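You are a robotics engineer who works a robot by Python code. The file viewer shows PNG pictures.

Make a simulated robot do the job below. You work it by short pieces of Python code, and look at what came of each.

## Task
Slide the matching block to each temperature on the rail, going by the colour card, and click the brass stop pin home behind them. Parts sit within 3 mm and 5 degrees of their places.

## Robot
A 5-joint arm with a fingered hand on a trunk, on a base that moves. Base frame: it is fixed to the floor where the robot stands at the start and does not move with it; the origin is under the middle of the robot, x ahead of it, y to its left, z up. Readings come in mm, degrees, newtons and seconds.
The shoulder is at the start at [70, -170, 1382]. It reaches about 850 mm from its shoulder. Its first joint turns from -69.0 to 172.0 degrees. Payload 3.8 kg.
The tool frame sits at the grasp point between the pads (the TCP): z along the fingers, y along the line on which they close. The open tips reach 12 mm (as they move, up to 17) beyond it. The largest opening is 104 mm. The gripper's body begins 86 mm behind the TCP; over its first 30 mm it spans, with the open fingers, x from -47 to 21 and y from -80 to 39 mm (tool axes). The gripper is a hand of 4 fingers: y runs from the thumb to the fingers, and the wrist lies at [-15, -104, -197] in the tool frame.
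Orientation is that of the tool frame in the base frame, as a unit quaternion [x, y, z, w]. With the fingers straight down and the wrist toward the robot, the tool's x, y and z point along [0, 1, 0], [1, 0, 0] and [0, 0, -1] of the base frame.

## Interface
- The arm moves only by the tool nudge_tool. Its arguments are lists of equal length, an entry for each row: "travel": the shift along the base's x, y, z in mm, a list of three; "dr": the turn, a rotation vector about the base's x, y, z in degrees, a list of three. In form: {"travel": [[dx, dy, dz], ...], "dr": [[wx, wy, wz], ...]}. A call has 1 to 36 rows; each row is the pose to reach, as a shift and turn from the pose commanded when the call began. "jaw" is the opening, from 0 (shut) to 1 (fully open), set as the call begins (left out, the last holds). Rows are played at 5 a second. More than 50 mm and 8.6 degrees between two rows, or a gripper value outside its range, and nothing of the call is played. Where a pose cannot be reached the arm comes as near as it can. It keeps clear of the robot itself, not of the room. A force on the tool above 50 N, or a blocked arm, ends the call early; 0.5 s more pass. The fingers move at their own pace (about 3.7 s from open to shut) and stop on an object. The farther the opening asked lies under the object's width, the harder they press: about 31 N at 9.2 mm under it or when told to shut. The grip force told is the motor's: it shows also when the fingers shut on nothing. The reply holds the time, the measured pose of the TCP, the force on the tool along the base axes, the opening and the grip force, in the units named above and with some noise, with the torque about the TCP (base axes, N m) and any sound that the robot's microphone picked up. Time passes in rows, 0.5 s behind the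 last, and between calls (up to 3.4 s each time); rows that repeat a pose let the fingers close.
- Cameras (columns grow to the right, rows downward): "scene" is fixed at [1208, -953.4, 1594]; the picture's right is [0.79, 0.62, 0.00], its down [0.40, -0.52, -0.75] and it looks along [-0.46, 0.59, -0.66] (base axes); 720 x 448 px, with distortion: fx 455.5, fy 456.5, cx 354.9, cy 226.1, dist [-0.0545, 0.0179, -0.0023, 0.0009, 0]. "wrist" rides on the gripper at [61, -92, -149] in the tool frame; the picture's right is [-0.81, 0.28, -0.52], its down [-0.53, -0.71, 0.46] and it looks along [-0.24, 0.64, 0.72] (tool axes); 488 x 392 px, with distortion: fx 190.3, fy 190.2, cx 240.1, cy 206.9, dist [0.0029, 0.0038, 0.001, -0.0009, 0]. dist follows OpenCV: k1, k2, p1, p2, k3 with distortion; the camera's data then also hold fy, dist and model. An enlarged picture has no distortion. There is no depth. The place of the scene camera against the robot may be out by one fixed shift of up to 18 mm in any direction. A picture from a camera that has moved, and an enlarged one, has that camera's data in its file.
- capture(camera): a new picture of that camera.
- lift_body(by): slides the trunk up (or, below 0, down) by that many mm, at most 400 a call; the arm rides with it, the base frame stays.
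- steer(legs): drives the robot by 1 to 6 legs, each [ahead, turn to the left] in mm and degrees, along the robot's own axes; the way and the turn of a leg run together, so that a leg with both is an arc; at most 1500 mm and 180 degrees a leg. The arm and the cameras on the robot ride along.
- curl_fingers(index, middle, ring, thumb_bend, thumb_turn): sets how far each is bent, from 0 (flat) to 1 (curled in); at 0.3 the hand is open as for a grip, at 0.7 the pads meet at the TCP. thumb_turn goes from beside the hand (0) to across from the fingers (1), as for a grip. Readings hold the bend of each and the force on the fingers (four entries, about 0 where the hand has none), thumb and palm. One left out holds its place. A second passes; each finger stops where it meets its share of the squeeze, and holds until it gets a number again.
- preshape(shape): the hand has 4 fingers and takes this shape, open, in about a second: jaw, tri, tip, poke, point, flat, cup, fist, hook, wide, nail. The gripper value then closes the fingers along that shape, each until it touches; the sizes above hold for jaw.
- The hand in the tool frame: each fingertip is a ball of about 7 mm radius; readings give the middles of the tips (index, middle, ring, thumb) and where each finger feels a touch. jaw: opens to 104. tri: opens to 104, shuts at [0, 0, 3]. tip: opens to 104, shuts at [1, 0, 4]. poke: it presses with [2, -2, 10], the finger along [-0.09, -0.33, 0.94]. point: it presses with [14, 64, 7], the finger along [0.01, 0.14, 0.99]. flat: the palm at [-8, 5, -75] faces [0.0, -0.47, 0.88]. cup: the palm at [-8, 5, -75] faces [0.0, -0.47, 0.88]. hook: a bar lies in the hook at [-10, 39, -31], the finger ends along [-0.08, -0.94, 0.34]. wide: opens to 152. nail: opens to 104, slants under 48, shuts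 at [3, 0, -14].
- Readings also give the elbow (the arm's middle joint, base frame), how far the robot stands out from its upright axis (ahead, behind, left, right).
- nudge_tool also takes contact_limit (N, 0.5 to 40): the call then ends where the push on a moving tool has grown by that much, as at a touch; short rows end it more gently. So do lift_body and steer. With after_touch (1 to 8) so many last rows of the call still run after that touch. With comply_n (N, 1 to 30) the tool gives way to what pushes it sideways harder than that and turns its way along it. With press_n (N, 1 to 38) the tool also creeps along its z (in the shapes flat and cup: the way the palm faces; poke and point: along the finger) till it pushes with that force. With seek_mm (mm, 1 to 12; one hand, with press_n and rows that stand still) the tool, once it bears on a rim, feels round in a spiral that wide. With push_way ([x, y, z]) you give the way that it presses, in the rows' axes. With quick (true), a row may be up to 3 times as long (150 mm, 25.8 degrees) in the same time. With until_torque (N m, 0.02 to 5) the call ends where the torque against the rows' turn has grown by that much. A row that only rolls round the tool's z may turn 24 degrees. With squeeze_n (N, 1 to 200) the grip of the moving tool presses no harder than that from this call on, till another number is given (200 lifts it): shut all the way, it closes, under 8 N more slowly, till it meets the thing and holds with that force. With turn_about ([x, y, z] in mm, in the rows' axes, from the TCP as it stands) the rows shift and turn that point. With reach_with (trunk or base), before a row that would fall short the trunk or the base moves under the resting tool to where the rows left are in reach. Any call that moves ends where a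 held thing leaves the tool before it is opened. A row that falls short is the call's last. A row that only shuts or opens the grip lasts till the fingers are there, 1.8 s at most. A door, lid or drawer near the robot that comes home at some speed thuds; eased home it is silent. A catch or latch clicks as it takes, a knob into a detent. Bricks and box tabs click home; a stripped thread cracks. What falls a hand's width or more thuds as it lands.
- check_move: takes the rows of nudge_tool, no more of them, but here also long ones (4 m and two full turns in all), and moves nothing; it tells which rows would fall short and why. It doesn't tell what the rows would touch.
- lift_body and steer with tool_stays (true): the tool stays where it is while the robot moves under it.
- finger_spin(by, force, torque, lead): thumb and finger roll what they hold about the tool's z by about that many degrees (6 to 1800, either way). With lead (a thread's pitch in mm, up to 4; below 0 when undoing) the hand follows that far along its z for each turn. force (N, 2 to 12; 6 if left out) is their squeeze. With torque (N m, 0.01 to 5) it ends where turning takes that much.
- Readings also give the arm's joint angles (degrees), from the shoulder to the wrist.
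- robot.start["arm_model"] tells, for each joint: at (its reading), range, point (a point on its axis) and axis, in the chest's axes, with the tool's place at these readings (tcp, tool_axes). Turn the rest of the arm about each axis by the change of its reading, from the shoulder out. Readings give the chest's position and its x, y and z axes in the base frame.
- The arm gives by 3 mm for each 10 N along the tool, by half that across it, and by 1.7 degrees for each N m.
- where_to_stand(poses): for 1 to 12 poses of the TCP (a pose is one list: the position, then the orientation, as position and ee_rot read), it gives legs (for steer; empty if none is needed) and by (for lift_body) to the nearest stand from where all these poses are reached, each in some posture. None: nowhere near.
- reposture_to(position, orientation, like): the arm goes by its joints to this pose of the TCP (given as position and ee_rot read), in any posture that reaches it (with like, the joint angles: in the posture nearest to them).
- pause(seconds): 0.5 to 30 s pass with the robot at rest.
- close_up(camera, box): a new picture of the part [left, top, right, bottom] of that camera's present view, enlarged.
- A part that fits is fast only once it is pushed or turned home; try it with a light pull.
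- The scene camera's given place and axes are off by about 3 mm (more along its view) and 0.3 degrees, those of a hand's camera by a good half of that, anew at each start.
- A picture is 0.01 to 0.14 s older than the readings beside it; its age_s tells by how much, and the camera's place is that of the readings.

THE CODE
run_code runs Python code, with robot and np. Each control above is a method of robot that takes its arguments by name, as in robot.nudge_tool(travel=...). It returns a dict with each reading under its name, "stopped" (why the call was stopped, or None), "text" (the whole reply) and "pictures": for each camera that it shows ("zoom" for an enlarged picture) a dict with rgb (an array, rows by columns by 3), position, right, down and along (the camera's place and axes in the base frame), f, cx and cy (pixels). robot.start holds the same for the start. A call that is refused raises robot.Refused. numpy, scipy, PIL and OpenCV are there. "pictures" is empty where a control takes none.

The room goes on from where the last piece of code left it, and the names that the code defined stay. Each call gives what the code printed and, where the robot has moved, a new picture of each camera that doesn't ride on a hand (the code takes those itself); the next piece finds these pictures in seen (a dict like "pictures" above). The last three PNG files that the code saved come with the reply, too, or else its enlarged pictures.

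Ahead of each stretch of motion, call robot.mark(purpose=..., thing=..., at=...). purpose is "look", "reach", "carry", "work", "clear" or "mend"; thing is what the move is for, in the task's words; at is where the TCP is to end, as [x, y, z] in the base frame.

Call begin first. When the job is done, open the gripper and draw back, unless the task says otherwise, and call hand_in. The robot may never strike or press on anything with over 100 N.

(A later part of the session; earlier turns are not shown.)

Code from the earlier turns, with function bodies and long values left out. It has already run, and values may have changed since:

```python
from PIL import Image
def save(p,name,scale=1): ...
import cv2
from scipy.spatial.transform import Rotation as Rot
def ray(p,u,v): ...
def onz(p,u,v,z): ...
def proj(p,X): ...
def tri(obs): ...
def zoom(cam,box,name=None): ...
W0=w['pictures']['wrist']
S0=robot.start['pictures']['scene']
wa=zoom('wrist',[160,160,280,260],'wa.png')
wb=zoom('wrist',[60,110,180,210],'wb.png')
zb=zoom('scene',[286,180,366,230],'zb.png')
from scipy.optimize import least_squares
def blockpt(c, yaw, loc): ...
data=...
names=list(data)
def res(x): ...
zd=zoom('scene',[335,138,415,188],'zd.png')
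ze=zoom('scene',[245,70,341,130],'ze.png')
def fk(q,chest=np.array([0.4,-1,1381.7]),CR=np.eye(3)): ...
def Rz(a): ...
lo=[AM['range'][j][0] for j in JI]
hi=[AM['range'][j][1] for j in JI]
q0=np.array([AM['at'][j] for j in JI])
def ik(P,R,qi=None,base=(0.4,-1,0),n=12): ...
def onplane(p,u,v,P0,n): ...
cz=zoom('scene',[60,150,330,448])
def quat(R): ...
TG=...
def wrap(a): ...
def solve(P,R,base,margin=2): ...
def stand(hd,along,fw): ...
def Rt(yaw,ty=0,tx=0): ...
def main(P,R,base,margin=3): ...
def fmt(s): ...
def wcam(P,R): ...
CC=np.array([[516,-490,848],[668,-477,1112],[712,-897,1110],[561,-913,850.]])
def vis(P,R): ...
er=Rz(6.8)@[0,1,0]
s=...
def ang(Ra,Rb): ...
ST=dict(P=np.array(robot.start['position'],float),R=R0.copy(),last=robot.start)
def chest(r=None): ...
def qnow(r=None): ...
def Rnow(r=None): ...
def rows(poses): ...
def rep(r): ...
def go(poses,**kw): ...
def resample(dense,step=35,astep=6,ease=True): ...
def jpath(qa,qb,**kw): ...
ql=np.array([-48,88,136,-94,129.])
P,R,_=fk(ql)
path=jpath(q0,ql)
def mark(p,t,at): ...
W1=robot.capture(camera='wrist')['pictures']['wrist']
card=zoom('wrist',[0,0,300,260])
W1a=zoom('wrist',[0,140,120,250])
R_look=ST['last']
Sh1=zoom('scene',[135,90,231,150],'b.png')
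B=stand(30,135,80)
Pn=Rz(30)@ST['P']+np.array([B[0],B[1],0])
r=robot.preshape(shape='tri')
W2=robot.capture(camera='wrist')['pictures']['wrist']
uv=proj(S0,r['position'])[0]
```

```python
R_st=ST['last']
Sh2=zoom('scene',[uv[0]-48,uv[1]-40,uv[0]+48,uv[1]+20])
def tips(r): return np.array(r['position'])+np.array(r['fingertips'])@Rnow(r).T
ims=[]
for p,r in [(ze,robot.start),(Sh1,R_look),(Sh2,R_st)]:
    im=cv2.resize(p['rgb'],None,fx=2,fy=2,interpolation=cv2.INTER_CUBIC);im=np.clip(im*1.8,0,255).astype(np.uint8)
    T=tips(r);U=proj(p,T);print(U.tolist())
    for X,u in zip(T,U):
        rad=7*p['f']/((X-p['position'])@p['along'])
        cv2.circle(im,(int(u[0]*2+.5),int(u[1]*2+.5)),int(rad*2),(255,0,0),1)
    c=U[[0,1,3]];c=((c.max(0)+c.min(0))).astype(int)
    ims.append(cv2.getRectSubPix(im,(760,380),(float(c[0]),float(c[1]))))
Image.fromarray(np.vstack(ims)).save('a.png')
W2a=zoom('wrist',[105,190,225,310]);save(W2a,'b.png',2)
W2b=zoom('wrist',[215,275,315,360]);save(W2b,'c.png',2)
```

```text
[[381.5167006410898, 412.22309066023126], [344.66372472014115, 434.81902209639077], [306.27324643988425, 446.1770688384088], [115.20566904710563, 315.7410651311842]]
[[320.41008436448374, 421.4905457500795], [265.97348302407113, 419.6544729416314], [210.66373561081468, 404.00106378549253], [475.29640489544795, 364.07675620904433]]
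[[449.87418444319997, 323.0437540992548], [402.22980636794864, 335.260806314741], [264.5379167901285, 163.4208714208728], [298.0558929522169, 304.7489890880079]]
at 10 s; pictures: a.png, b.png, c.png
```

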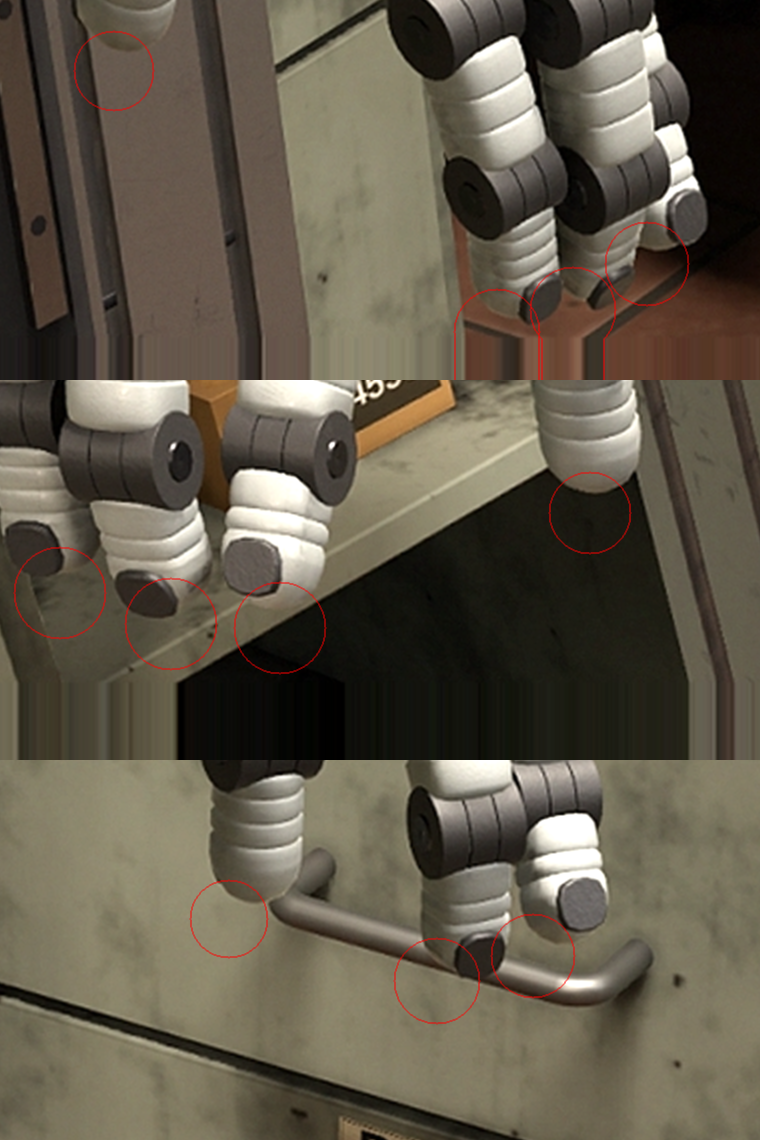

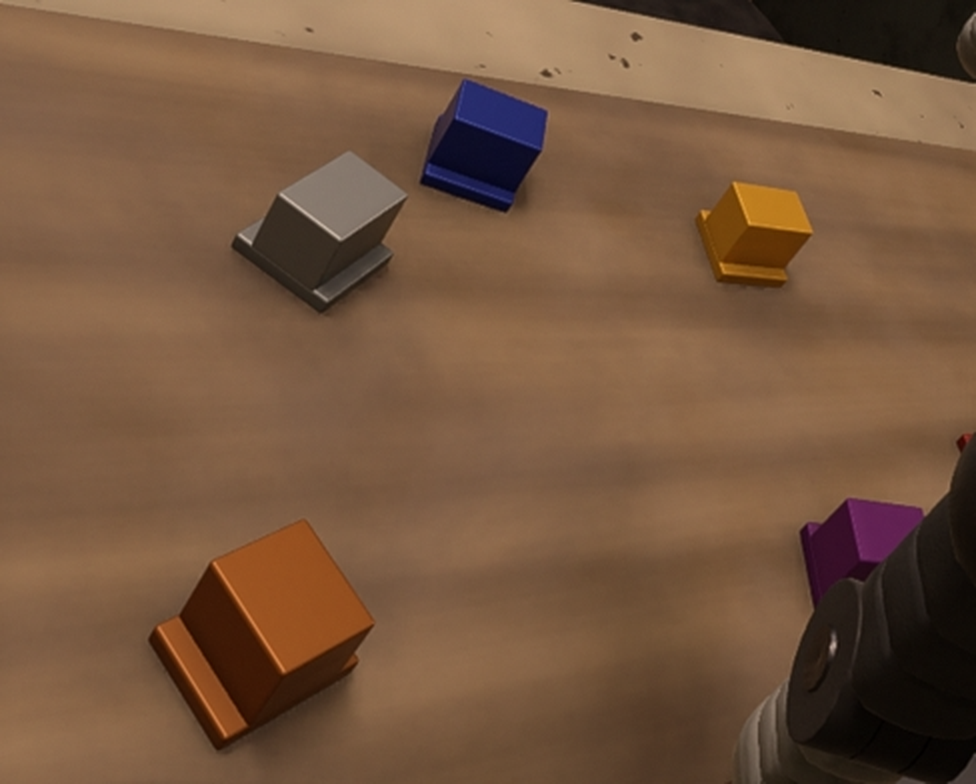

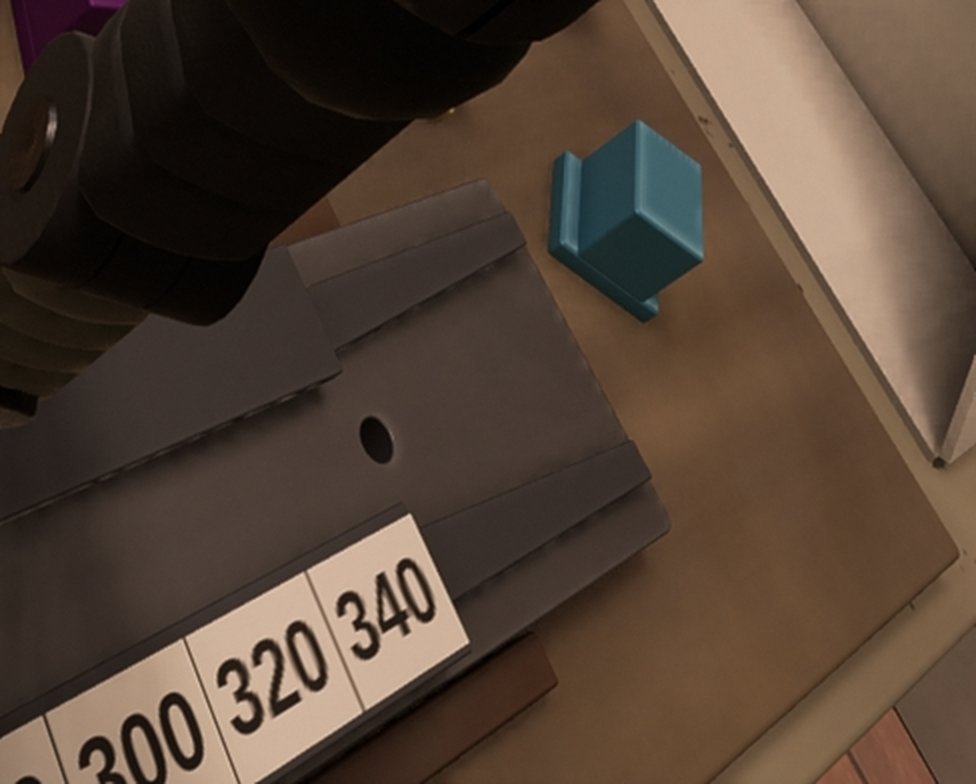

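```python
def h2(l): return [(k,a,b,u/2-.25,v/2-.25) for k,a,b,u,v in l]
OB=[(n,'s',d[0],d[1]) for n,d in data.items()]
OB+=[('brown','s',zd,[('t',-1,-1,470,244),('t',1,-1,567,253),('t',1,1,559,292),('t',-1,1,461,283),('b',-1,1,455,366),('b',1,1,553,377)]),
('brown','w',wb,[('t',1,-1,324,77),('t',1,1,366,89),('t',-1,1,363,129),('t',-1,-1,318,116)]),
('purple','w',wa,[('t',1,1,221,52),('t',-1,1,258,81),('t',-1,-1,241,102),('t',1,-1,202,73),('b',1,-1,183,98),('b',-1,-1,221,128)]),
('brown','w',W2a,h2([('t',1,-1,211,562),('t',1,1,304,519),('t',-1,1,376,623),('t',-1,-1,282,675),('b',1,-1,149,640),('b',-1,-1,219,751)])),
('grey','w',W2a,h2([('t',1,1,279,193),('t',1,-1,339,241),('t',-1,-1,407,196),('t',-1,1,349,151),('b',1,1,231,246),('b',1,-1,322,312)])),
('blue','w',W2a,h2([('t',1,1,465,79),('t',-1,1,548,110),('t',-1,-1,542,152),('t',1,-1,453,119),('b',1,-1,420,183),('b',-1,-1,507,211)])),
('yellow','w',W2a,h2([('t',1,1,733,181),('t',-1,1,796,190),('t',-1,-1,812,233),('t',1,-1,747,225),('b',1,-1,717,282),('b',-1,-1,783,287)])),
('purple','w',W2a,h2([('t',1,1,847,498),('t',-1,1,922,507)])),
('lblue','w',W2b,h2([('t',-1,1,638,120),('t',-1,-1,701,163),('t',1,-1,704,260),('t',1,1,637,213)])),
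('lblue','w',W1a,h2([('t',-1,-1,133,353),('t',1,-1,16,449),('b',1,-1,58,564),('b',-1,-1,160,465)]))]
PT={'hole':[('s',zb,302.5,142),('w',wa,207.5,235.5),('w',W2b,188.2,219.7)],
'labP':[('s',zb,283,76),('w',wa,189,240),('w',W2b,205.3,256.3)],
'labM':[('s',zb,220,52),('w',wa,175,277),('w',W2b,234.3,321.3)],
'board':[('w',W1a,368.8,354.3),('w',W2b,479.8,276.3)],
'cardb':[('s',cz,495,186),('w',W1a,179.3,66.8)]}
FT=[]
for p,r,l in [(ze,robot.start,[(3,8,-31)]),(Sh1,R_look,[(3,-1,-32),(0,-2,-31)]),(Sh2,R_st,[(3,13,-30),(0,14.5,-26)])]:
    T=tips(r)
    for i,du,dv in l: FT.append((p,T[i],proj(p,T[i])[0]+[du,dv]))
def corr(p,kind,c):
    M=np.array([p['right'],p['down'],p['along']]).T
    q=dict(p);c=c[:6] if kind=='s' else c[6:12]
    q['position']=np.array(p['position'])+M@c[:3]
    M=M@Rot.from_rotvec(c[3:],degrees=True).as_matrix();q['right'],q['down'],q['along']=M.T
    return q
BN=list(data)+['brown']
BL={n:s.x[5+3*i:8+3*i] for i,n in enumerate(names)} if False else dict(pale=[640.3,-330.9,72.6],lblue=[585.1,-379,138.1],red=[691,-321.4,1.5],purple=[650,-230.3,82.8],yellow=[789.3,-229.5,92.7],blue=[810.3,-125.4,76.6],grey=[761.2,-72.3,138],brown=[638.3,-55.4,28.5])
def bundle(extra=None):
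    PN=list(PT)
    views=sorted({tuple(np.round(np.array(p['position'])/15)) for _,k,p,_ in OB if k=='w'})
    def res(x):
        c=x[:12];zb_=x[12];L,wb_,H,wf,tf=x[13:18];r=[]
        for n,k,p,pts in OB:
            i=BN.index(n);cx,cy,yaw=x[18+3*i:21+3*i];q=corr(p,k,c)
            X=np.array([blockpt((cx,cy,zb_),yaw,{'t':(a*L/2,b*wb_/2,H),'f':(a*L/2,b*wf/2,tf),'b':(a*L/2,b*wf/2,0)}[kk]) for kk,a,b,u,v in pts])
            r+=list(((proj(q,X)-np.array([t[3:] for t in pts]))*((X[0]-q['position'])@q['along'])/q['f']/(0.3 if k=='s' else 0.8)).ravel())
        o=18+3*len(BN)
        for i,n in enumerate(PN):
            X=x[o+3*i:o+3*i+3]
            for k,p,u,v in PT[n]:
                q=corr(p,k,c);r+=list((proj(q,X)[0]-[u,v])*((X-q['position'])@q['along'])/q['f']/0.6)
        for p,X,uv in FT:
            q=corr(p,'s',c);r+=list((proj(q,X)[0]-uv)*((X-q['position'])@q['along'])/q['f']/1.0)
        r+=list(c/[10,10,10,.3,.3,.3,1.7,1.7,2.5,.2,.2,.2])
        if extra: r+=extra(x)
        return np.array(r)
    x0=np.r_[np.zeros(12),857,30,22,28,32,5,np.concatenate([BL[n] for n in BN]),np.concatenate([tri([(p,u,v) for k,p,u,v in PT[n]])[0] for n in PN])]
    s=least_squares(res,x0,loss='soft_l1');x=s.x
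    sd=np.sqrt(np.diag(np.linalg.inv(s.jac.T@s.jac)))
    print('cam',np.round(x[:12],2).tolist(),'ZB',x[12].round(1),sd[12].round(1),'dims',x[13:18],'rms',np.std(s.fun).round(2),np.abs(s.fun).max().round(1))
    for i,n in enumerate(BN): BL[n]=x[18+3*i:21+3*i];print(n,BL[n],sd[18+3*i:21+3*i])
    o=18+3*len(BN)
    for i,n in enumerate(PN):print(n,x[o+3*i:o+3*i+3])
    return x
XB=bundle();CAL=XB[:12];ZB=XB[12]
```

```text
cam [-2.12, 2.06, 13.0, -0.21, -0.06, -0.21, 1.18, 2.67, -0.83, -0.13, 0.13, -0.03] ZB 852.3 0.7 dims [29.5 21.3 27.1 31.2  5. ] rms 0.67 2.3
pale [ 640.9 -335.8   72.7] [0.5 0.7 0.5]
lblue [ 586.6 -383.6  138.8] [0.5 0.7 0.5]
red [ 690.9 -326.     1.8] [0.6 0.7 0.5]
purple [ 650.3 -236.4   83.1] [0.5 0.6 0.5]
yellow [ 787.6 -234.6   93. ] [0.6 0.8 0.5]
blue [ 808.1 -131.7   76.8] [0.7 0.8 0.4]
grey [759.6 -79.7 138.1] [0.6 0.7 0.5]
brown [638.6 -64.2  28.3] [0.5 0.7 0.5]
hole [ 553.1 -268.6  865.7]
labP [ 537.6 -258.9  876.5]
labM [ 515.4 -261.3  876.2]
board [ 496.4 -467.8  850.9]
cardb [ 706.4 -474.5  842.2]
at 10 s; pictures: none, as the robot has not moved
```

```python
BASE=(64.2,142.4,29.82);CRB=Rz(BASE[2]);ST['t']=0.
ST['P']=np.array([581.7,-98.2,1050.3]);ST['R']=Rz(29.75)@ST['R']
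def chest(r=None): return np.array([BASE[0],BASE[1],1381.7+ST['t']]),CRB
def gpose(n,dz=0,ty=0,tx=0,dy=0,off=(0,0)):
    x,y,a=BL[n];R=Rt(a-90+dy,ty,tx)
    c=blockpt((x,y,ZB),a,(off[0],off[1],27.3-6.5+dz))
    return c-R@np.array([0,0,6.5]),R
Pg,Rg=gpose('pale',off=(-1,-1));m=main(Pg,Rg,BASE,1);print(Pg,fmt(m))
path=jpath(qnow(),m[1])
print(np.array([p for p,_ in path]))
c=robot.check_move(**rows(path));print(c['text'])
if 'every row' in c['text']:
    mark('reach','pale straw block',Pg)
    r=go(path,jaw=0.31);print(r['fingertips'])
    W3=robot.capture(camera='wrist')['pictures']['wrist'];save(W3,'w.png',2)
    S3=zoom('scene',[290,185,386,245],'s.png');R3=r
```

```text
[ 639.6 -336.4  879.6] (-40, [-61, 86, 69, -6, 126], 0.78)
[[ 588.3 -103.1 1039.8]
 [ 600.9 -114.9 1019.3]
 [ 614.8 -132.5  995.7]
 [ 626.9 -154.3  973.5]
 [ 636.3 -178.9  954.6]
 [ 643.2 -207.1  938.6]
 [ 647.2 -238.7  926.4]
 [ 647.8 -271.5  919.1]
 [ 645.4 -303.4  917. ]
 [ 641.8 -326.5  918.4]
 [ 639.7 -336.5  919.9]]
every row is in reach
fingertips at the last pose, as now bent (base frame): [[698.0, -345.0, 917.0], [693.0, -362.0, 916.0], [626.0, -358.0, 971.0], [584.0, -319.0, 918.0]]
t 12.7 stop None pos [640.4, -336.0, 920.9] err [0.7 0.5 1. ] rerr [-0.3 -0.   0. ] F [-0.1, 0.8, -0.1] gap 32.5 0.1 ff [0.0, 0.0, 0.0, 0.1, 0.0, 0.0] q [-60.8  85.9  69.3  -5.7 126.1] chest [64.9, 142.2, 1382.2] {"joints allow a turn about the tool's z of": [0.0, -10.0]}
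[[9.1, 22.5, 3.9], [-7.3, 22.6, 4.7], [-25.6, -7.0, -55.0], [0.1, -23.8, 2.4]]
at 13 s; pictures: scene, w.png, s.png
```

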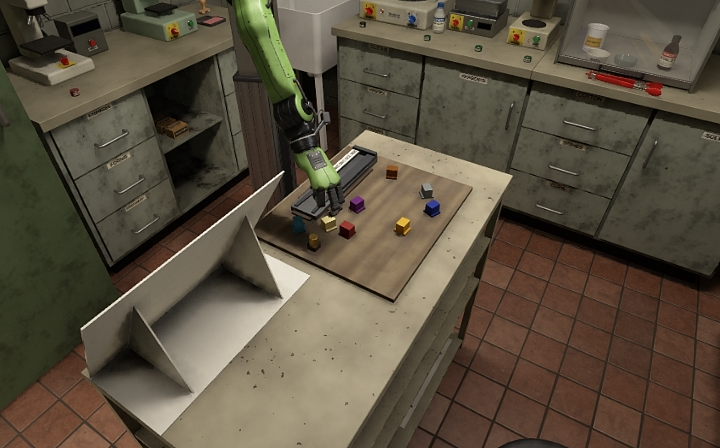

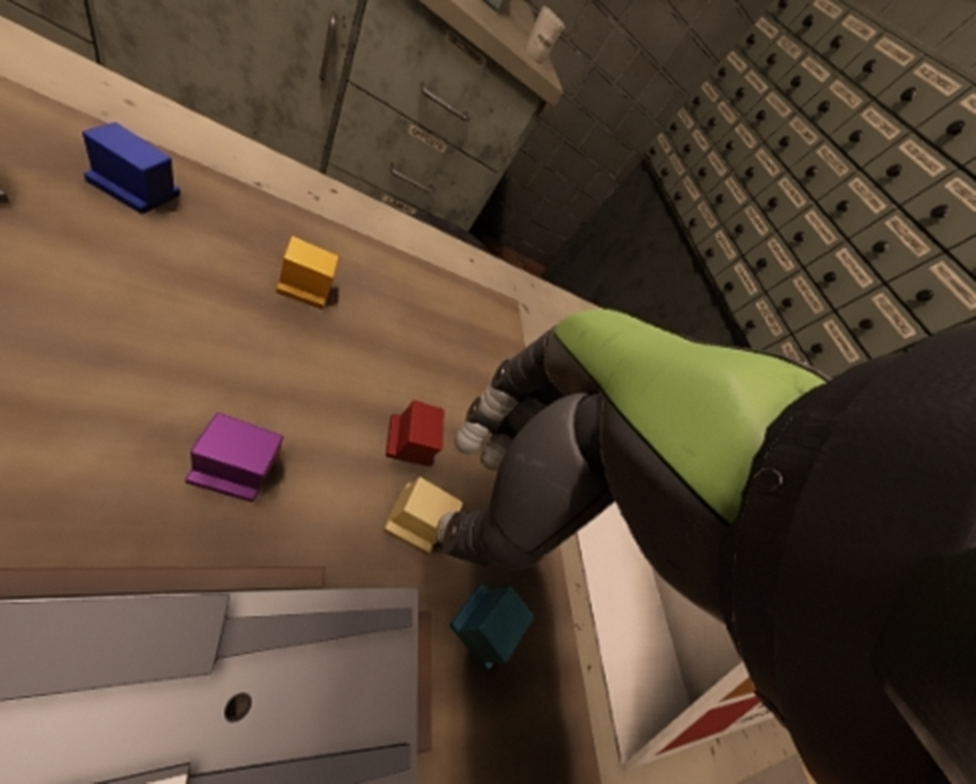

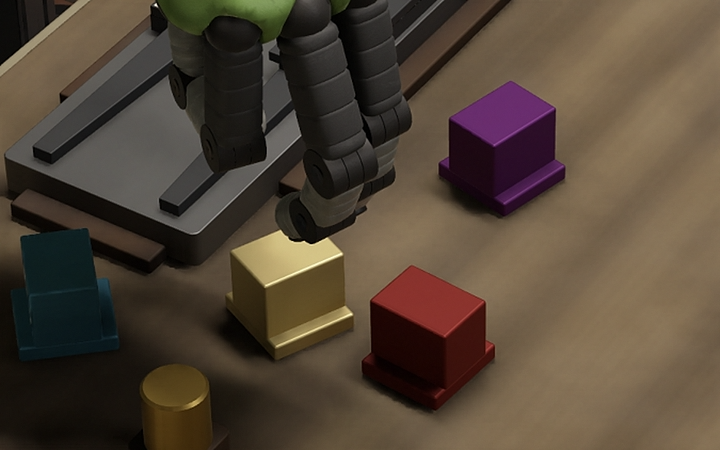

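```python
def drawblock(im,p,c,yaw,sc,col=(0,255,0)):
    for wdt,z0,z1 in[(21.6,5,27.5),(31.6,0,5)]:
        X=np.array([blockpt(c,yaw,(a*14.9,b*wdt/2,z)) for z in(z0,z1) for a,b in[(-1,-1),(1,-1),(1,1),(-1,1)]])
        U=((proj(p,X)+.5)*sc-.5).round().astype(int)
        if z0==5: cv2.polylines(im,[U[4:]],True,col,1)
        else: cv2.polylines(im,[U[:4]],True,col,1)
def overlay(p,kind,r=None,name='o.png',sc=2,gain=1.5,blocks=True,pts=()):
    q=corr(p,kind,CAL)
    im=np.clip(cv2.resize(p['rgb'],None,fx=sc,fy=sc,interpolation=cv2.INTER_CUBIC)*gain,0,255).astype(np.uint8)
    if r:
        T=tips(r)
        for X,u in zip(T,proj(q,T)): cv2.circle(im,tuple(int(round((x+.5)*sc-.5)) for x in u),int(7*q['f']/((X-q['position'])@q['along'])*sc),(255,0,0),1)
    if blocks:
        for n,b in BL.items():
            if (np.array([b[0],b[1],ZB])-q['position'])@q['along']>40: drawblock(im,q,(b[0],b[1],ZB),b[2],sc)
    for X in pts:
        u=proj(q,X)[0];cv2.drawMarker(im,tuple(int(round((x+.5)*sc-.5)) for x in u),(0,255,255),cv2.MARKER_CROSS,10)
    Image.fromarray(im).save(name);return im
S3b=zoom('scene',[305,190,365,230]);overlay(S3b,'s',R3,'a.png',sc=1.5,gain=2.2)
W3a=zoom('wrist',[180,180,290,290]);overlay(W3a,'w',R3,'b.png')
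W3b=zoom('wrist',[70,280,220,392]);overlay(W3b,'w',None,'c.png',blocks=False,gain=1.2,pts=[XB[42:45]])
```

```text
at 13 s; pictures: a.png, b.png, c.png
```

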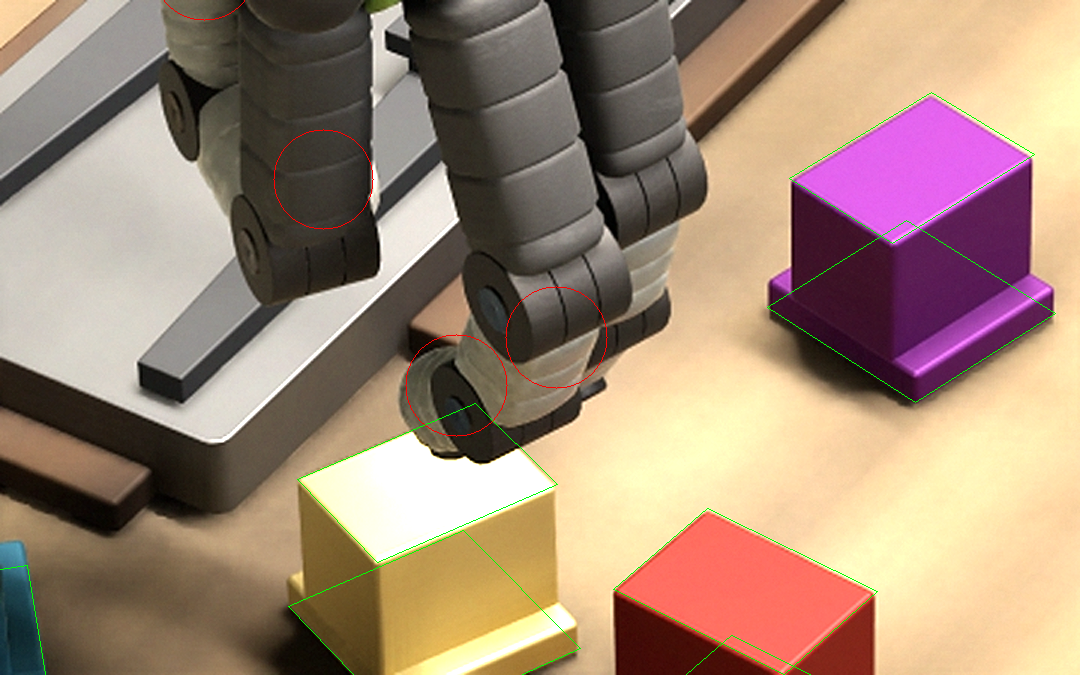

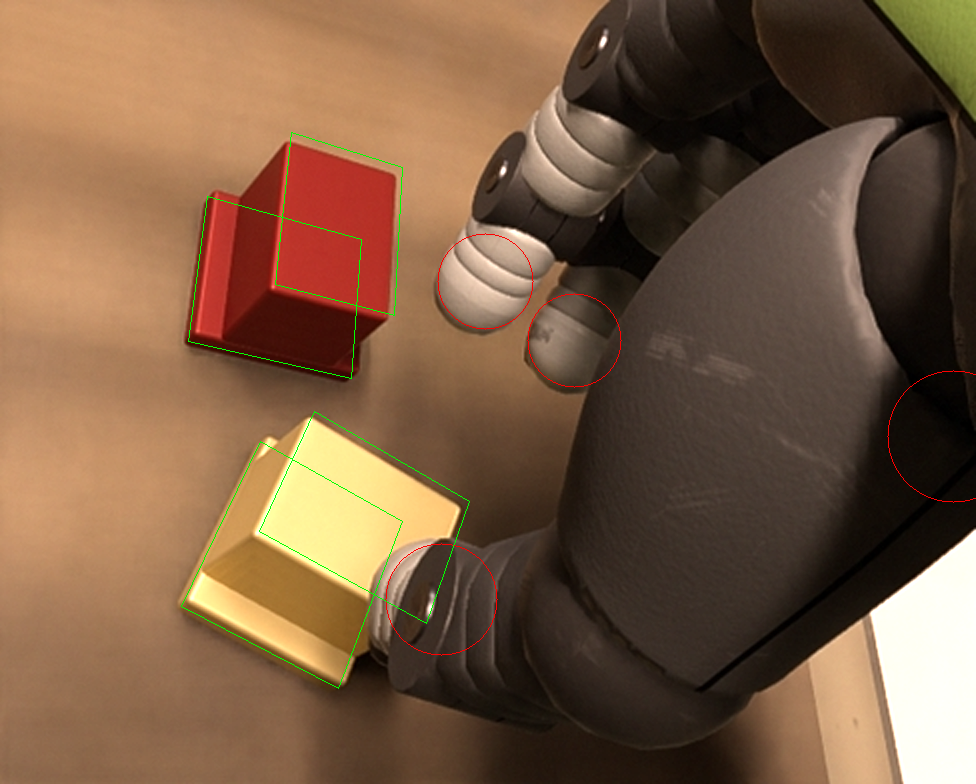

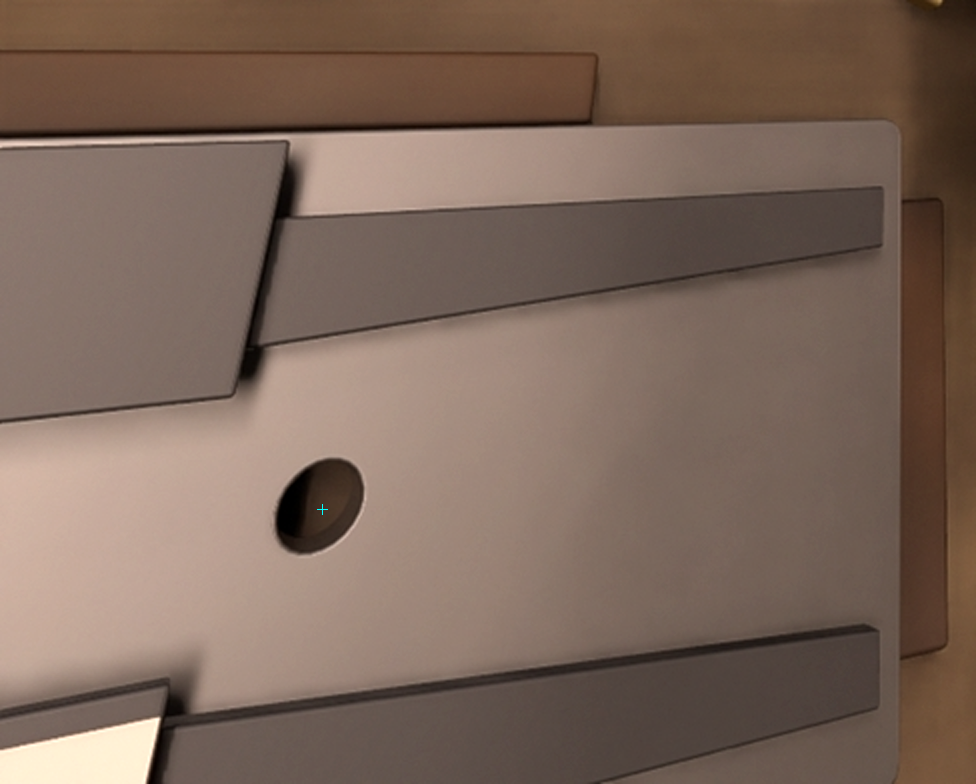

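```python
OB+=[('red','w',W3a,h2([('t',1,-1,289,140),('t',1,1,397,174),('t',-1,1,390,318),('t',-1,-1,273,288)])),
('pale','w',W3a,h2([('t',1,1,309,416),('t',-1,1,463,507),('t',1,-1,254,534),('b',1,-1,179,603),('b',-1,-1,341,687)]))]
PT['hole'].append(('w',W3b,320/2-.25,506/2-.25));PT['labP'].append(('w',W3b,160/2-.25,717/2-.25))
PT['lipRin']=[('s',zb,359,109),('w',W3b,233/2-.25,395/2-.25),('w',W2b,341/2-.25,370/2-.25)]
PT['lipRout']=[('s',zb,434,135),('w',W3b,288/2-.25,141/2-.25)]
PT['lipLin']=[('s',zb,289,80),('w',W3b,167/2-.25,685/2-.25)]
PT['gRin']=[('s',zb,228,285),('w',W3b,882/2-.25,246/2-.25)]
PT['gLin']=[('s',zb,98,229),('w',W3b,879/2-.25,630/2-.25)]
XB=bundle();CAL=XB[:12];ZB=XB[12]
Pn,Rn=np.array(R3['position']),Rnow(R3)
for p,k,u,v,x in [(W3a,'w',248.3,87.3,17.5),(W3a,'w',297,23,18),(S3b,'s',305,275,-16),(S3b,'s',327,207,-17),(S3b,'s',117,74,-9)]:
    X=onplane(corr(p,k,CAL),u,v,Pn+Rn[:,0]*x,Rn[:,0]);print(Rn.T@(X-Pn))
print('red top corners in tool',[Rn.T@(blockpt((*BL['red'][:2],ZB),BL['red'][2],(-15,b,27.5))-Pn) for b in(-11,11)])
print('pale top corners in tool',[Rn.T@(blockpt((*BL['pale'][:2],ZB),BL['pale'][2],(a,b,27.5))-Pn) for a in(-15,15) for b in(-11,11)])
zdc=corr(zd,'s',CAL);print(onz(zdc,289,144,876.3),onz(zdc,222,121,876.3))
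q=corr(W3b,'w',CAL);print([onz(q,u/2,v/2,865.7) for u,v in[(275,520),(365,492),(335,458),(305,554)]],onz(q,256/2,347/2,870),onz(q,170/2,728/2,870))
```

```text
cam [-3.03, 1.36, 13.69, -0.24, -0.02, -0.22, 1.74, 2.38, -0.91, -0.18, 0.05, -0.05] ZB 852.3 0.7 dims [29.5 21.3 27.1 31.2  5. ] rms 0.64 2.3
pale [ 640.7 -335.6   72.7] [0.5 0.6 0.4]
lblue [ 586.4 -383.4  138.7] [0.5 0.6 0.5]
red [ 690.5 -325.9    1.8] [0.5 0.6 0.5]
purple [ 650.1 -236.3   83.1] [0.4 0.6 0.5]
yellow [ 787.3 -234.5   93. ] [0.5 0.7 0.4]
blue [ 807.8 -131.6   76.8] [0.6 0.7 0.4]
grey [759.3 -79.7 138.1] [0.6 0.7 0.5]
brown [638.5 -64.2  28.3] [0.5 0.6 0.5]
hole [ 553.2 -268.6  865.7]
labP [ 537.6 -258.9  876.6]
labM [ 515.3 -261.3  876.4]
board [ 496.3 -467.6  851.1]
cardb [ 706.2 -474.2  842.3]
lipRin [ 564.2 -256.   875.5]
lipRout [ 589.4 -252.9  876.2]
lipLin [ 540.  -258.7  876.1]
gRin [ 582.9 -333.   869.6]
gLin [ 539.1 -337.9  870.4]
[ 17.5  28.6 -10.3]
[ 18.   38.7 -30.8]
[-16.   37.3  -4.8]
[-17.   48.4 -30.1]
[ -9.  -48.7   2.1]
red top corners in tool [array([30.2, 27. , 41. ]), array([ 9.4, 34.2, 41.1])]
pale top corners in tool [array([-14.4, -11. ,  41.1]), array([-14.4,  11. ,  41.1]), array([ 15.6, -11. ,  41. ]), array([15.6, 11. , 41. ])]
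[539.6 -47.  876.3] [514.5 -49.5 876.3]
[array([ 552.1, -264.5,  865.7]), array([ 554.5, -273. ,  865.7]), array([ 557.8, -268.8,  865.7]), array([ 549. , -268.5,  865.7])] [ 568.6 -256.9  870. ] [ 535.7 -260.4  870. ]
at 13 s; pictures: none, as the robot has not moved
```

```python
GH=25.0  # TCP above block bottom
def gpose(n,dz=0,ty=0,tx=0,dy=0,off=(0,0)):
    x,y,a=BL[n];R=Rt(a-90+dy,ty,tx)
    c=blockpt((x,y,ZB),a,(off[0],off[1],GH-3.5+dz))
    return c-R@np.array([0.5,-0.5,3.5]),R
def lift(by,**kw):
    z0=ST['last']['trunk travel left (down, up)'][1]
    r=robot.lift_body(by=float(by),**kw)
    d=by if r['stopped'] is None else z0-r['trunk travel left (down, up)'][1]
    ST['t']+=d;ST['P']=ST['P']+[0,0,d];rep(r);print('  trunk',ST['t'],106-r['trunk travel left (down, up)'][1]);return r
def grip(j,n=1,**kw): return go([(ST['P'],ST['R'])]*n,jaw=j,**kw)
Pg,Rg=gpose('pale',off=(-2,-2.5));m=main(Pg,Rg,BASE,1);print(Pg,fmt(m))
mark('reach','pale straw block',Pg)
go([(Pg+[0,0,ST['t']-m[0]],Rg)])
r=lift(m[0]-ST['t'],contact_limit=4)
if r['stopped'] is None:
    r=grip(0.0,squeeze_n=15);print(r['fingertips'])
R4=r
overlay(zoom('scene',[300,200,372,245]),'s',r,'a.png',sc=1.3,gain=2)
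W4=zoom('wrist',[190,190,280,290]);overlay(W4,'w',r,'b.png');
```

```text
[ 638.  -337.4  877.3] (-41, [-61, 85, 69, -6, 126], 0.78)
t 13.5 stop None pos [640.0, -337.4, 918.8] err [ 2.  -0.   0.1] rerr [-0.3 -0.   0. ] F [0.3, -0.2, 0.3] gap 32.5 0.0 ff [0.0, 0.0, 0.1, 0.1, 0.0, 0.1] q [-60.6  85.4  69.4  -5.8 125.6] chest [65.0, 142.4, 1382.2] {"joints allow a turn about the tool's z of": [0.0, -10.0]}
t 16.6 stop None pos [639.0, -338.6, 877.3] err [ 1.  -1.2 -0. ] rerr [-0.3 -0.   0. ] F [-0.5, -0.5, 0.3] gap 32.5 0.2 ff [0.1, 0.1, 0.0, 0.1, 0.0, 0.0] q [-60.6  85.4  69.4  -5.9 125.5] chest [64.5, 142.4, 1340.9] {}
  trunk -41.3693524350142 -41.0
t 18.1 stop None pos [638.8, -338.6, 877.1] err [ 0.8 -1.2 -0.2] rerr [-0.3 -0.   0. ] F [0.4, -0.3, -0.1] gap 18.2 15.5 ff [6.1, 6.5, 0.0, 0.0, 12.6, 0.1] q [-60.5  85.3  69.5  -5.9 125.4] chest [64.5, 142.3, 1341.0] {'mean force': [0.35, -0.17, 0.1], 'touch': [[7.3, 9.9, 3.6], [-8.5, 10.0, 4.1], None, [-0.1, -12.3, 1.4]], "joints allow a turn about the tool's z of": [0.0, -10.0]}
[[8.6, 14.8, 3.7], [-8.1, 15.0, 3.5], [-25.4, -6.9, -59.4], [-0.2, -16.2, 2.5]]
at 18 s; pictures: scene, a.png, b.png
```

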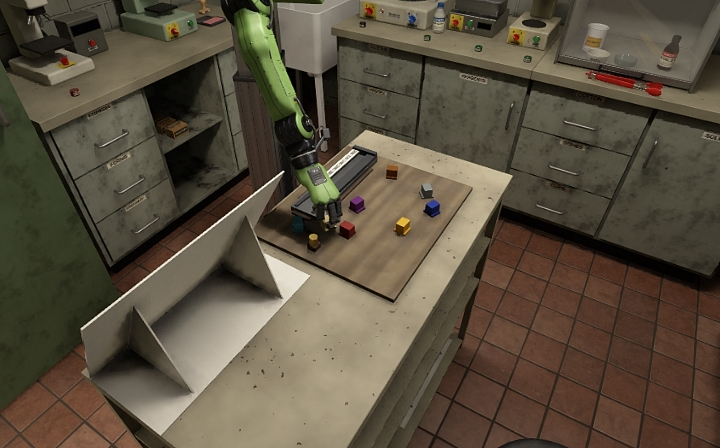

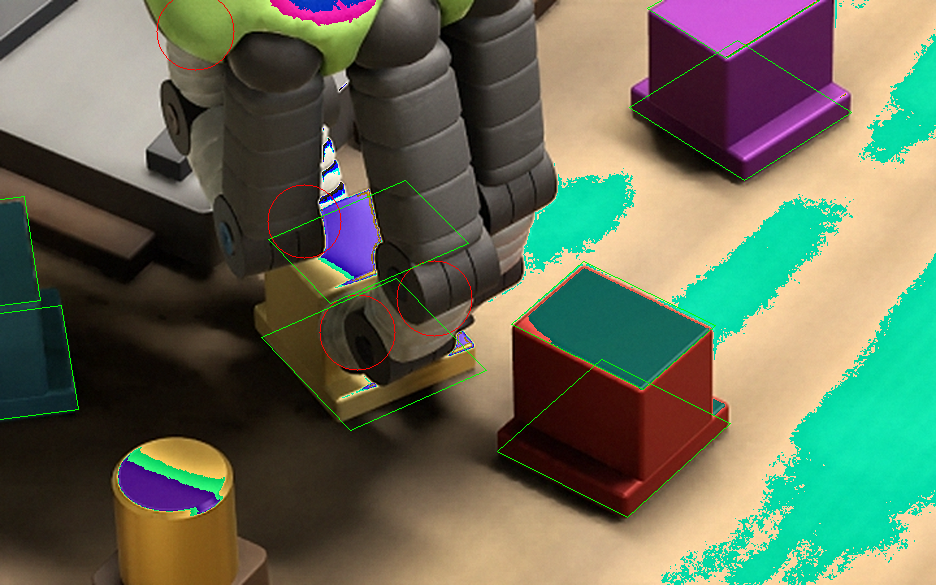

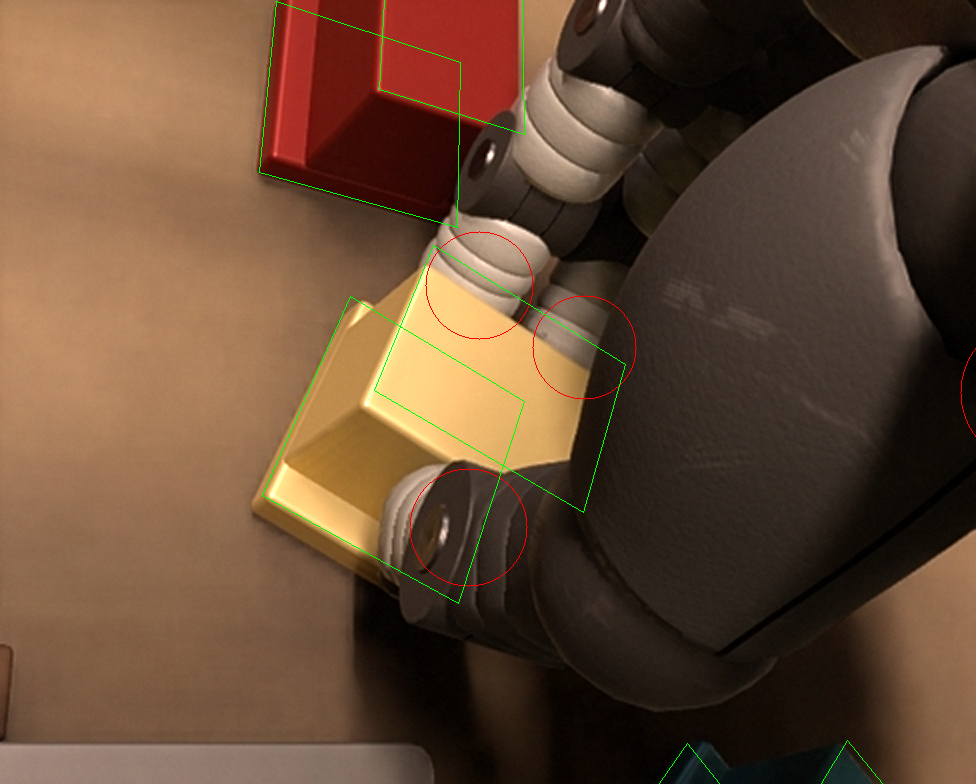

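```python
_ov=overlay
def overlay(p,kind,r=None,name='o.png',sc=2,gain=1.4,**kw): return _ov(p,kind,r,name,sc,float(gain)+1e-6,**kw)
RY=6.74;er=Rz(RY)@[0,1,0];nr=Rz(RY)@[1,0,0];M0=np.array([552.0,-257.4,0]);ZF=865.9
def rail(s,lat=0,h=0): return M0+er*s+nr*lat+[0,0,ZF+h]
def torail(X): d=np.array(X)-M0;return np.array([d@er,d@nr,d[2]-ZF])
def feas(X,R,t=None,qi=None,loc=np.zeros(3),w=(1,1,1)):
    """nearest reachable orientation with tool point loc at X"""
    ch=np.array([BASE[0],BASE[1],1381.7+(ST['t'] if t is None else t)])
    def r(q):
        p,Rr,_=fk(q,ch,CRB);return np.r_[(p+Rr@loc-X)*20,Rot.from_matrix(R.T@Rr).as_rotvec(degrees=True)*w]
    q=least_squares(r,np.clip(qnow() if qi is None else qi,np.array(lo)+1.01,np.array(hi)-1.01),bounds=(np.array(lo)+1,np.array(hi)-1)).x
    p,Rr,_=fk(q,ch,CRB);return p,Rr,q
def sync(): ST['P']=np.array(ST['last']['position'],float)
def carry_path(X,R,loc=np.zeros(3),up=35,out=0,step=35,astep=6):
    """joint-space move that ends with a vertical descent on X"""
    ch,CR=chest();qa=feas(ST['P'],ST['R'])[2]
    m=main(X-R@loc,R,BASE,0);qb=feas(X,R,qi=m[1] if m else None,loc=loc)[2]
    qu=feas(X+[0,0,up],R,qi=qb,loc=loc)[2]
    qo=feas(ST['P']+[0,0,out],ST['R'],qi=qa)[2] if out else qa+(qu-qa)/3
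    dense=[fk((1-s)**3*qa+3*s*(1-s)**2*qo+3*s*s*(1-s)*qu+s**3*qb,ch,CR)[:2] for s in np.linspace(0,1,300)]
    return resample(dense,step,astep)
def held(r=None):
    r=r or ST['last'];R=Rnow(r);c=np.array(r['position'])+R@HL['loc'];e=R@HL['e']
    return c,np.degrees(np.arctan2(e[1],e[0]))
HL=dict(loc=np.array([3.3,-0.9,24.9]),e=np.array([1.,0,0]))
for s_ in(-52,-30,-15,0,16):print(s_,fmt(main(rail(s_)-Rt(RY)@HL['loc'],Rt(RY),BASE)))
TR=main(rail(-12)-Rt(RY)@HL['loc'],Rt(RY),BASE)[0]
mark('carry','pale straw block',rail(-52)-Rt(RY)@HL['loc'])
r=lift(TR-ST['t']);sync()
path=carry_path(rail(-52,0,7),Rt(RY),HL['loc']);print(np.array([torail(p+R@HL['loc']) for p,R in path]))
c=robot.check_move(**rows(path));print(c['text'])
if 'every row' in c['text'] and r['stopped'] is None: r=go(path)
def look(tag=''):
    r=ST['last'];c,yaw=held();print('held',torail(c),round(yaw-90-RY,1))
    out=[]
    for cam,k,box,sc,nm in[('scene','s',[288,186,348,224],1.4,'a.png'),('wrist','w',[160,185,280,300],2,'b.png')]:
        p=zoom(cam,box);im=overlay(p,k,None,nm,sc=sc,gain=1.8 if k=='s' else 1.2,blocks=False,pts=[rail(-11.3),rail(0,12.2,10.3),rail(0,-12.2,10.3)])
        drawblock(im,corr(p,k,CAL),c,yaw,sc);Image.fromarray(im).save(nm);out.append(p)
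    return out
L=look()
```

```text
-52 (42, [-49, 66, 65, 10, 84], 0.74)
-30 (49, [-49, 65, 69, 6, 83], 0.74)
-15 (53, [-49, 65, 72, 3, 83], 0.74)
0 (55, [-49, 64, 75, 0, 82], 0.74)
16 (57, [-48, 64, 78, -4, 82], 0.73)
t 19.8 stop None pos [638.6, -335.5, 972.3] err [0.6 1.9 0.2] rerr [-0.1  0.1 -0.1] F [0.3, 0.2, -0.7] gap 17.7 15.1 ff [6.2, 6.6, 0.0, 0.0, 12.8, 0.1] q [-60.9  85.7  69.5  -5.8 126. ] chest [63.7, 141.4, 1436.0] {'touch': [[8.4, 9.4, 4.7], [-8.4, 9.3, 4.5], None, [0.0, -11.8, 3.5]]}
  trunk 53.34662579259571 53.0
[[-82.4  70.4  77.6]
 [-78.4  56.8  70.1]
 [-73.1  40.   60.5]
 [-67.4  23.6  49.7]
 [-60.7   8.3  34.4]
 [-54.6   0.8  15.9]
 [-52.   -0.    7. ]]
every row is in reach
fingertips at the last pose, as now bent (base frame): [[573.0, -304.0, 893.0], [575.0, -320.0, 893.0], [556.0, -339.0, 962.0], [542.0, -316.0, 895.0]]
t 21.7 stop None pos [559.4, -313.3, 896.8] err [ 0.4 -1.2 -1. ] rerr [ 0.2  0.2 -0.1] F [0.4, 0.2, -0.9] gap 17.7 14.7 ff [6.2, 6.6, 0.0, 0.1, 12.8, 0.0] q [-48.   65.   64.4   9.9  82.8] chest [63.4, 141.8, 1435.6] {'touch': [[9.5, 10.1, 3.9], [-8.3, 9.4, 4.0], None, [-0.2, -12.4, 3.7]], "joints allow a turn about the tool's z of": [0.0, 0.0]}
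held [-53.1   0.1   6. ] -0.3
at 22 s; pictures: scene, a.png, b.png
```

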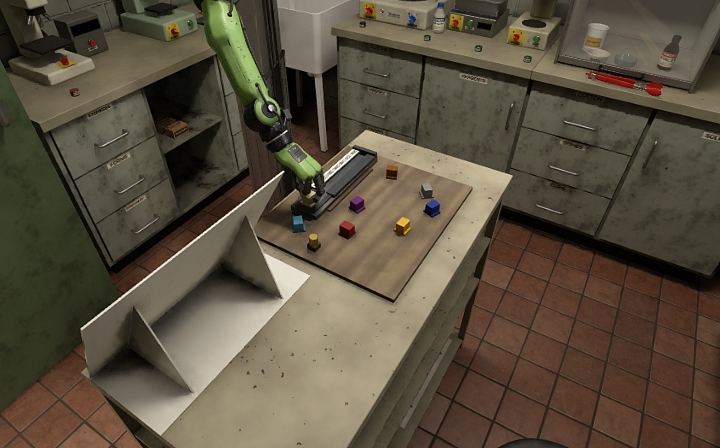

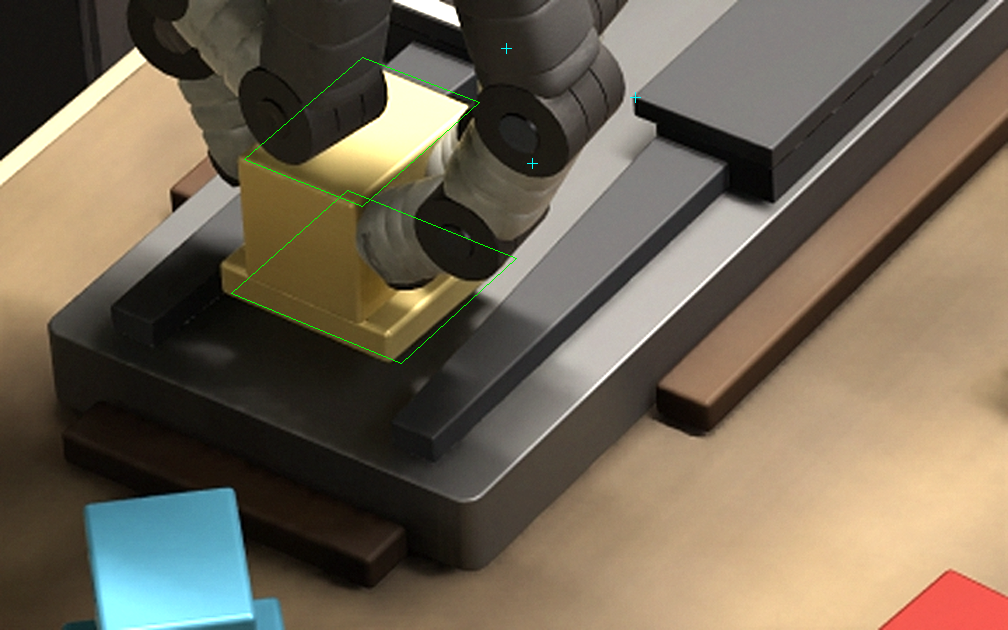

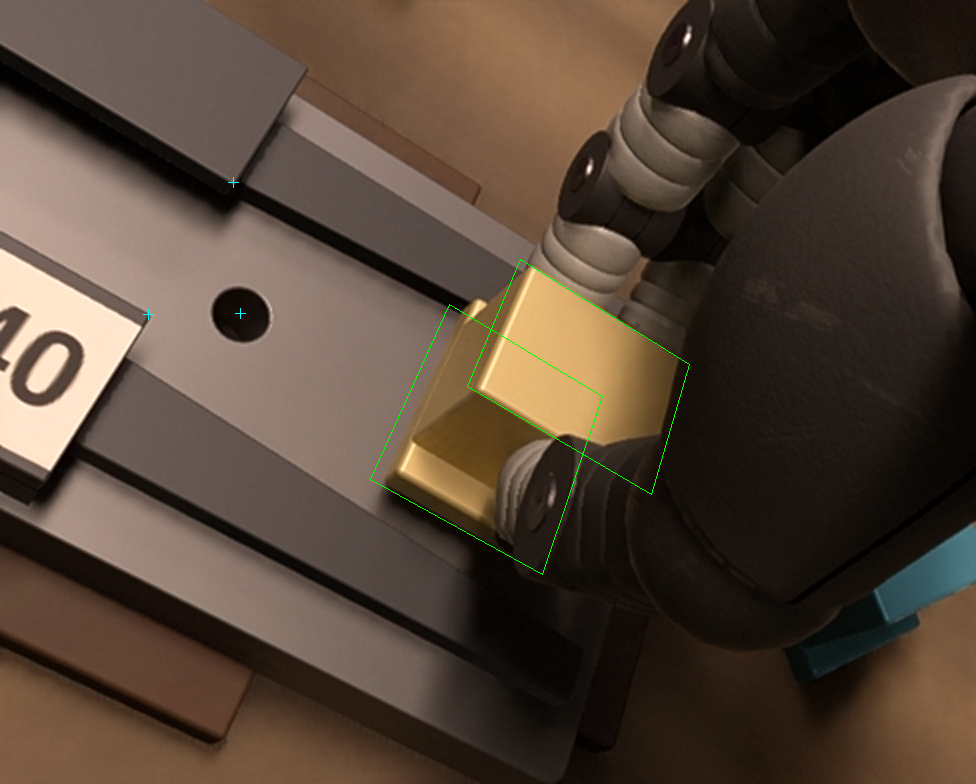

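```python
DIM=XB[13:18]
def bloc(k,a,b):
    L_,wb_,H,wf,tf=DIM;return np.array({'t':(a*L_/2,b*wb_/2,-H),'f':(a*L_/2,b*wf/2,-tf),'b':(a*L_/2,b*wf/2,0)}[k])
def fit_held(views,r):
    Pn,Rn=np.array(r['position']),Rnow(r)
    def res(x):
        Rb=Rot.from_rotvec(x[3:],degrees=True).as_matrix();o=[]
        for p,k,sc,pts in views:
            q=corr(p,k,CAL);X=np.array([Pn+Rn@(x[:3]+Rb@bloc(*t[:3])) for t in pts])
            o+=list((proj(q,X)-((np.array([t[3:] for t in pts])+.5)/sc-.5)).ravel())
        return np.r_[o,(x[2]-25)/1.5,x[3:]/4]
    s=least_squares(res,np.r_[HL['loc'],0,0,0]);print(s.x,np.std(s.fun));return s.x
fit_held([(L[0],'s',1.4,[('t',-1,-1,238,157),('t',-1,1,355,206),('t',1,1,471,104),('b',-1,-1,221,292),('b',-1,1,389,362)]),(L[1],'w',2,[('t',1,1,528,264),('t',1,-1,479,389),('t',-1,1,690,368),('b',1,-1,386,479),('f',1,1,476,299)])],ST['last'])
for p,pts in[(W4,[(424,262),(364,405),(251,511),(361,300)]),(L[1],[(528,264),(479,389),(386,479),(476,299)])]:
    print([(round((u/2-p['cx'])/p['f']*190,1),round((v/2-p['cy'])/p['f']*190,1)) for u,v in pts])
for p,r in[(W0,robot.start),(W1,R_look),(W2,R_st),(W3,R3),(W3a,R3),(W3b,R3),(W4,R4),(L[1],ST['last'])]: print(Rnow(r).T@(p['position']-np.array(r['position'])))
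```

```text
[ 1.5 -1.2 23.9  0.9 -0.9  0.4] 1.1057901203066962
[(-13.2, 16.5), (-20.8, 34.7), (-35.2, 48.2), (-21.2, 21.3)]
[(-14.1, 16.8), (-21.3, 35.1), (-34.9, 48.2), (-21.7, 21.9)]
[  62.5  -90.7 -149.4]
[  62.7  -90.9 -149.5]
[  61.8  -91.1 -148.3]
[  61.6  -90.3 -146.3]
[  61.6  -90.3 -146.3]
[  61.6  -90.3 -146.3]
[  63.8  -91.3 -148.3]
[  62.1  -90.6 -148.5]
at 22 s; pictures: none, as the robot has not moved
```

```python
HL['loc']=np.array([1.8,-1.2,24.3])
def railposes(pts,R=None):
    R=Rt(RY) if R is None else R;out=[];q=None
    for s_,lat,h in pts:
        p,Rr,q=feas(rail(s_,lat,h),R,qi=q,loc=HL['loc']);out.append((p,Rr))
    return out
print('cmd',torail(ST['P']+ST['R']@HL['loc']))
r=go(railposes([(-53+0.5*i,0,h) for i,h in enumerate([5,3,1.5,0,-1,-2,-3])]),contact_limit=2)
print(r['text'][:300]);print('held',torail(held()[0]))
L=look()
```

```text
cmd [-53.5  -0.3   7.6]
t 23.3 stop stopped in row 6: the force on the tool changed by as much as was asked; the commanded pose now lies on the row's line, as far along as the tool got pos [558.2, -311.0, 892.2] err [0. 0. 0.] rerr [0. 0. 0.] F [0.4, 0.3, -0.3] gap 17.7 15.3 ff [6.7, 6.7, 0.0, 0.0, 13.2, 0.1] q [-46.2  63.1  63.7   9.6  80.4] chest [64.7, 141.9, 1434.4] {'touch': [[8.2, 10.2, 4.7], [-8.2, 9.8, 3.5], None, [-0.2, -12.0, 3.1]], "joints allow a turn about the tool's z of": [0.0, 0.0], 'stopped in row 6': "the force on the tool changed by as much as was asked; the commanded pose now lies on the row's line, as far along as the tool got"}
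time: 23.3
position: [558.2, -311.0, 892.2]
ee_rot: [0.666, 0.746, 0.007, 0.014]
force: [0.4, 0.3, -0.3]
torque: [0.01, -0.01, -0.01]
finger_gap: 17.7
gripper_force: 15.3
shape: tri
bend: [0.64, 0.64, 1.0, 0.62, 1.0]
finger forces: [6.7, 6.7, 0.0, 0.0, 13.2, 0.1]
fingertips: [[8.6, 14.8, 3.7], [-8.1
held [-52.4  -0.6   2. ]
held [-52.4  -0.6   2. ] -0.3
at 23 s; pictures: scene, a.png, b.png
```

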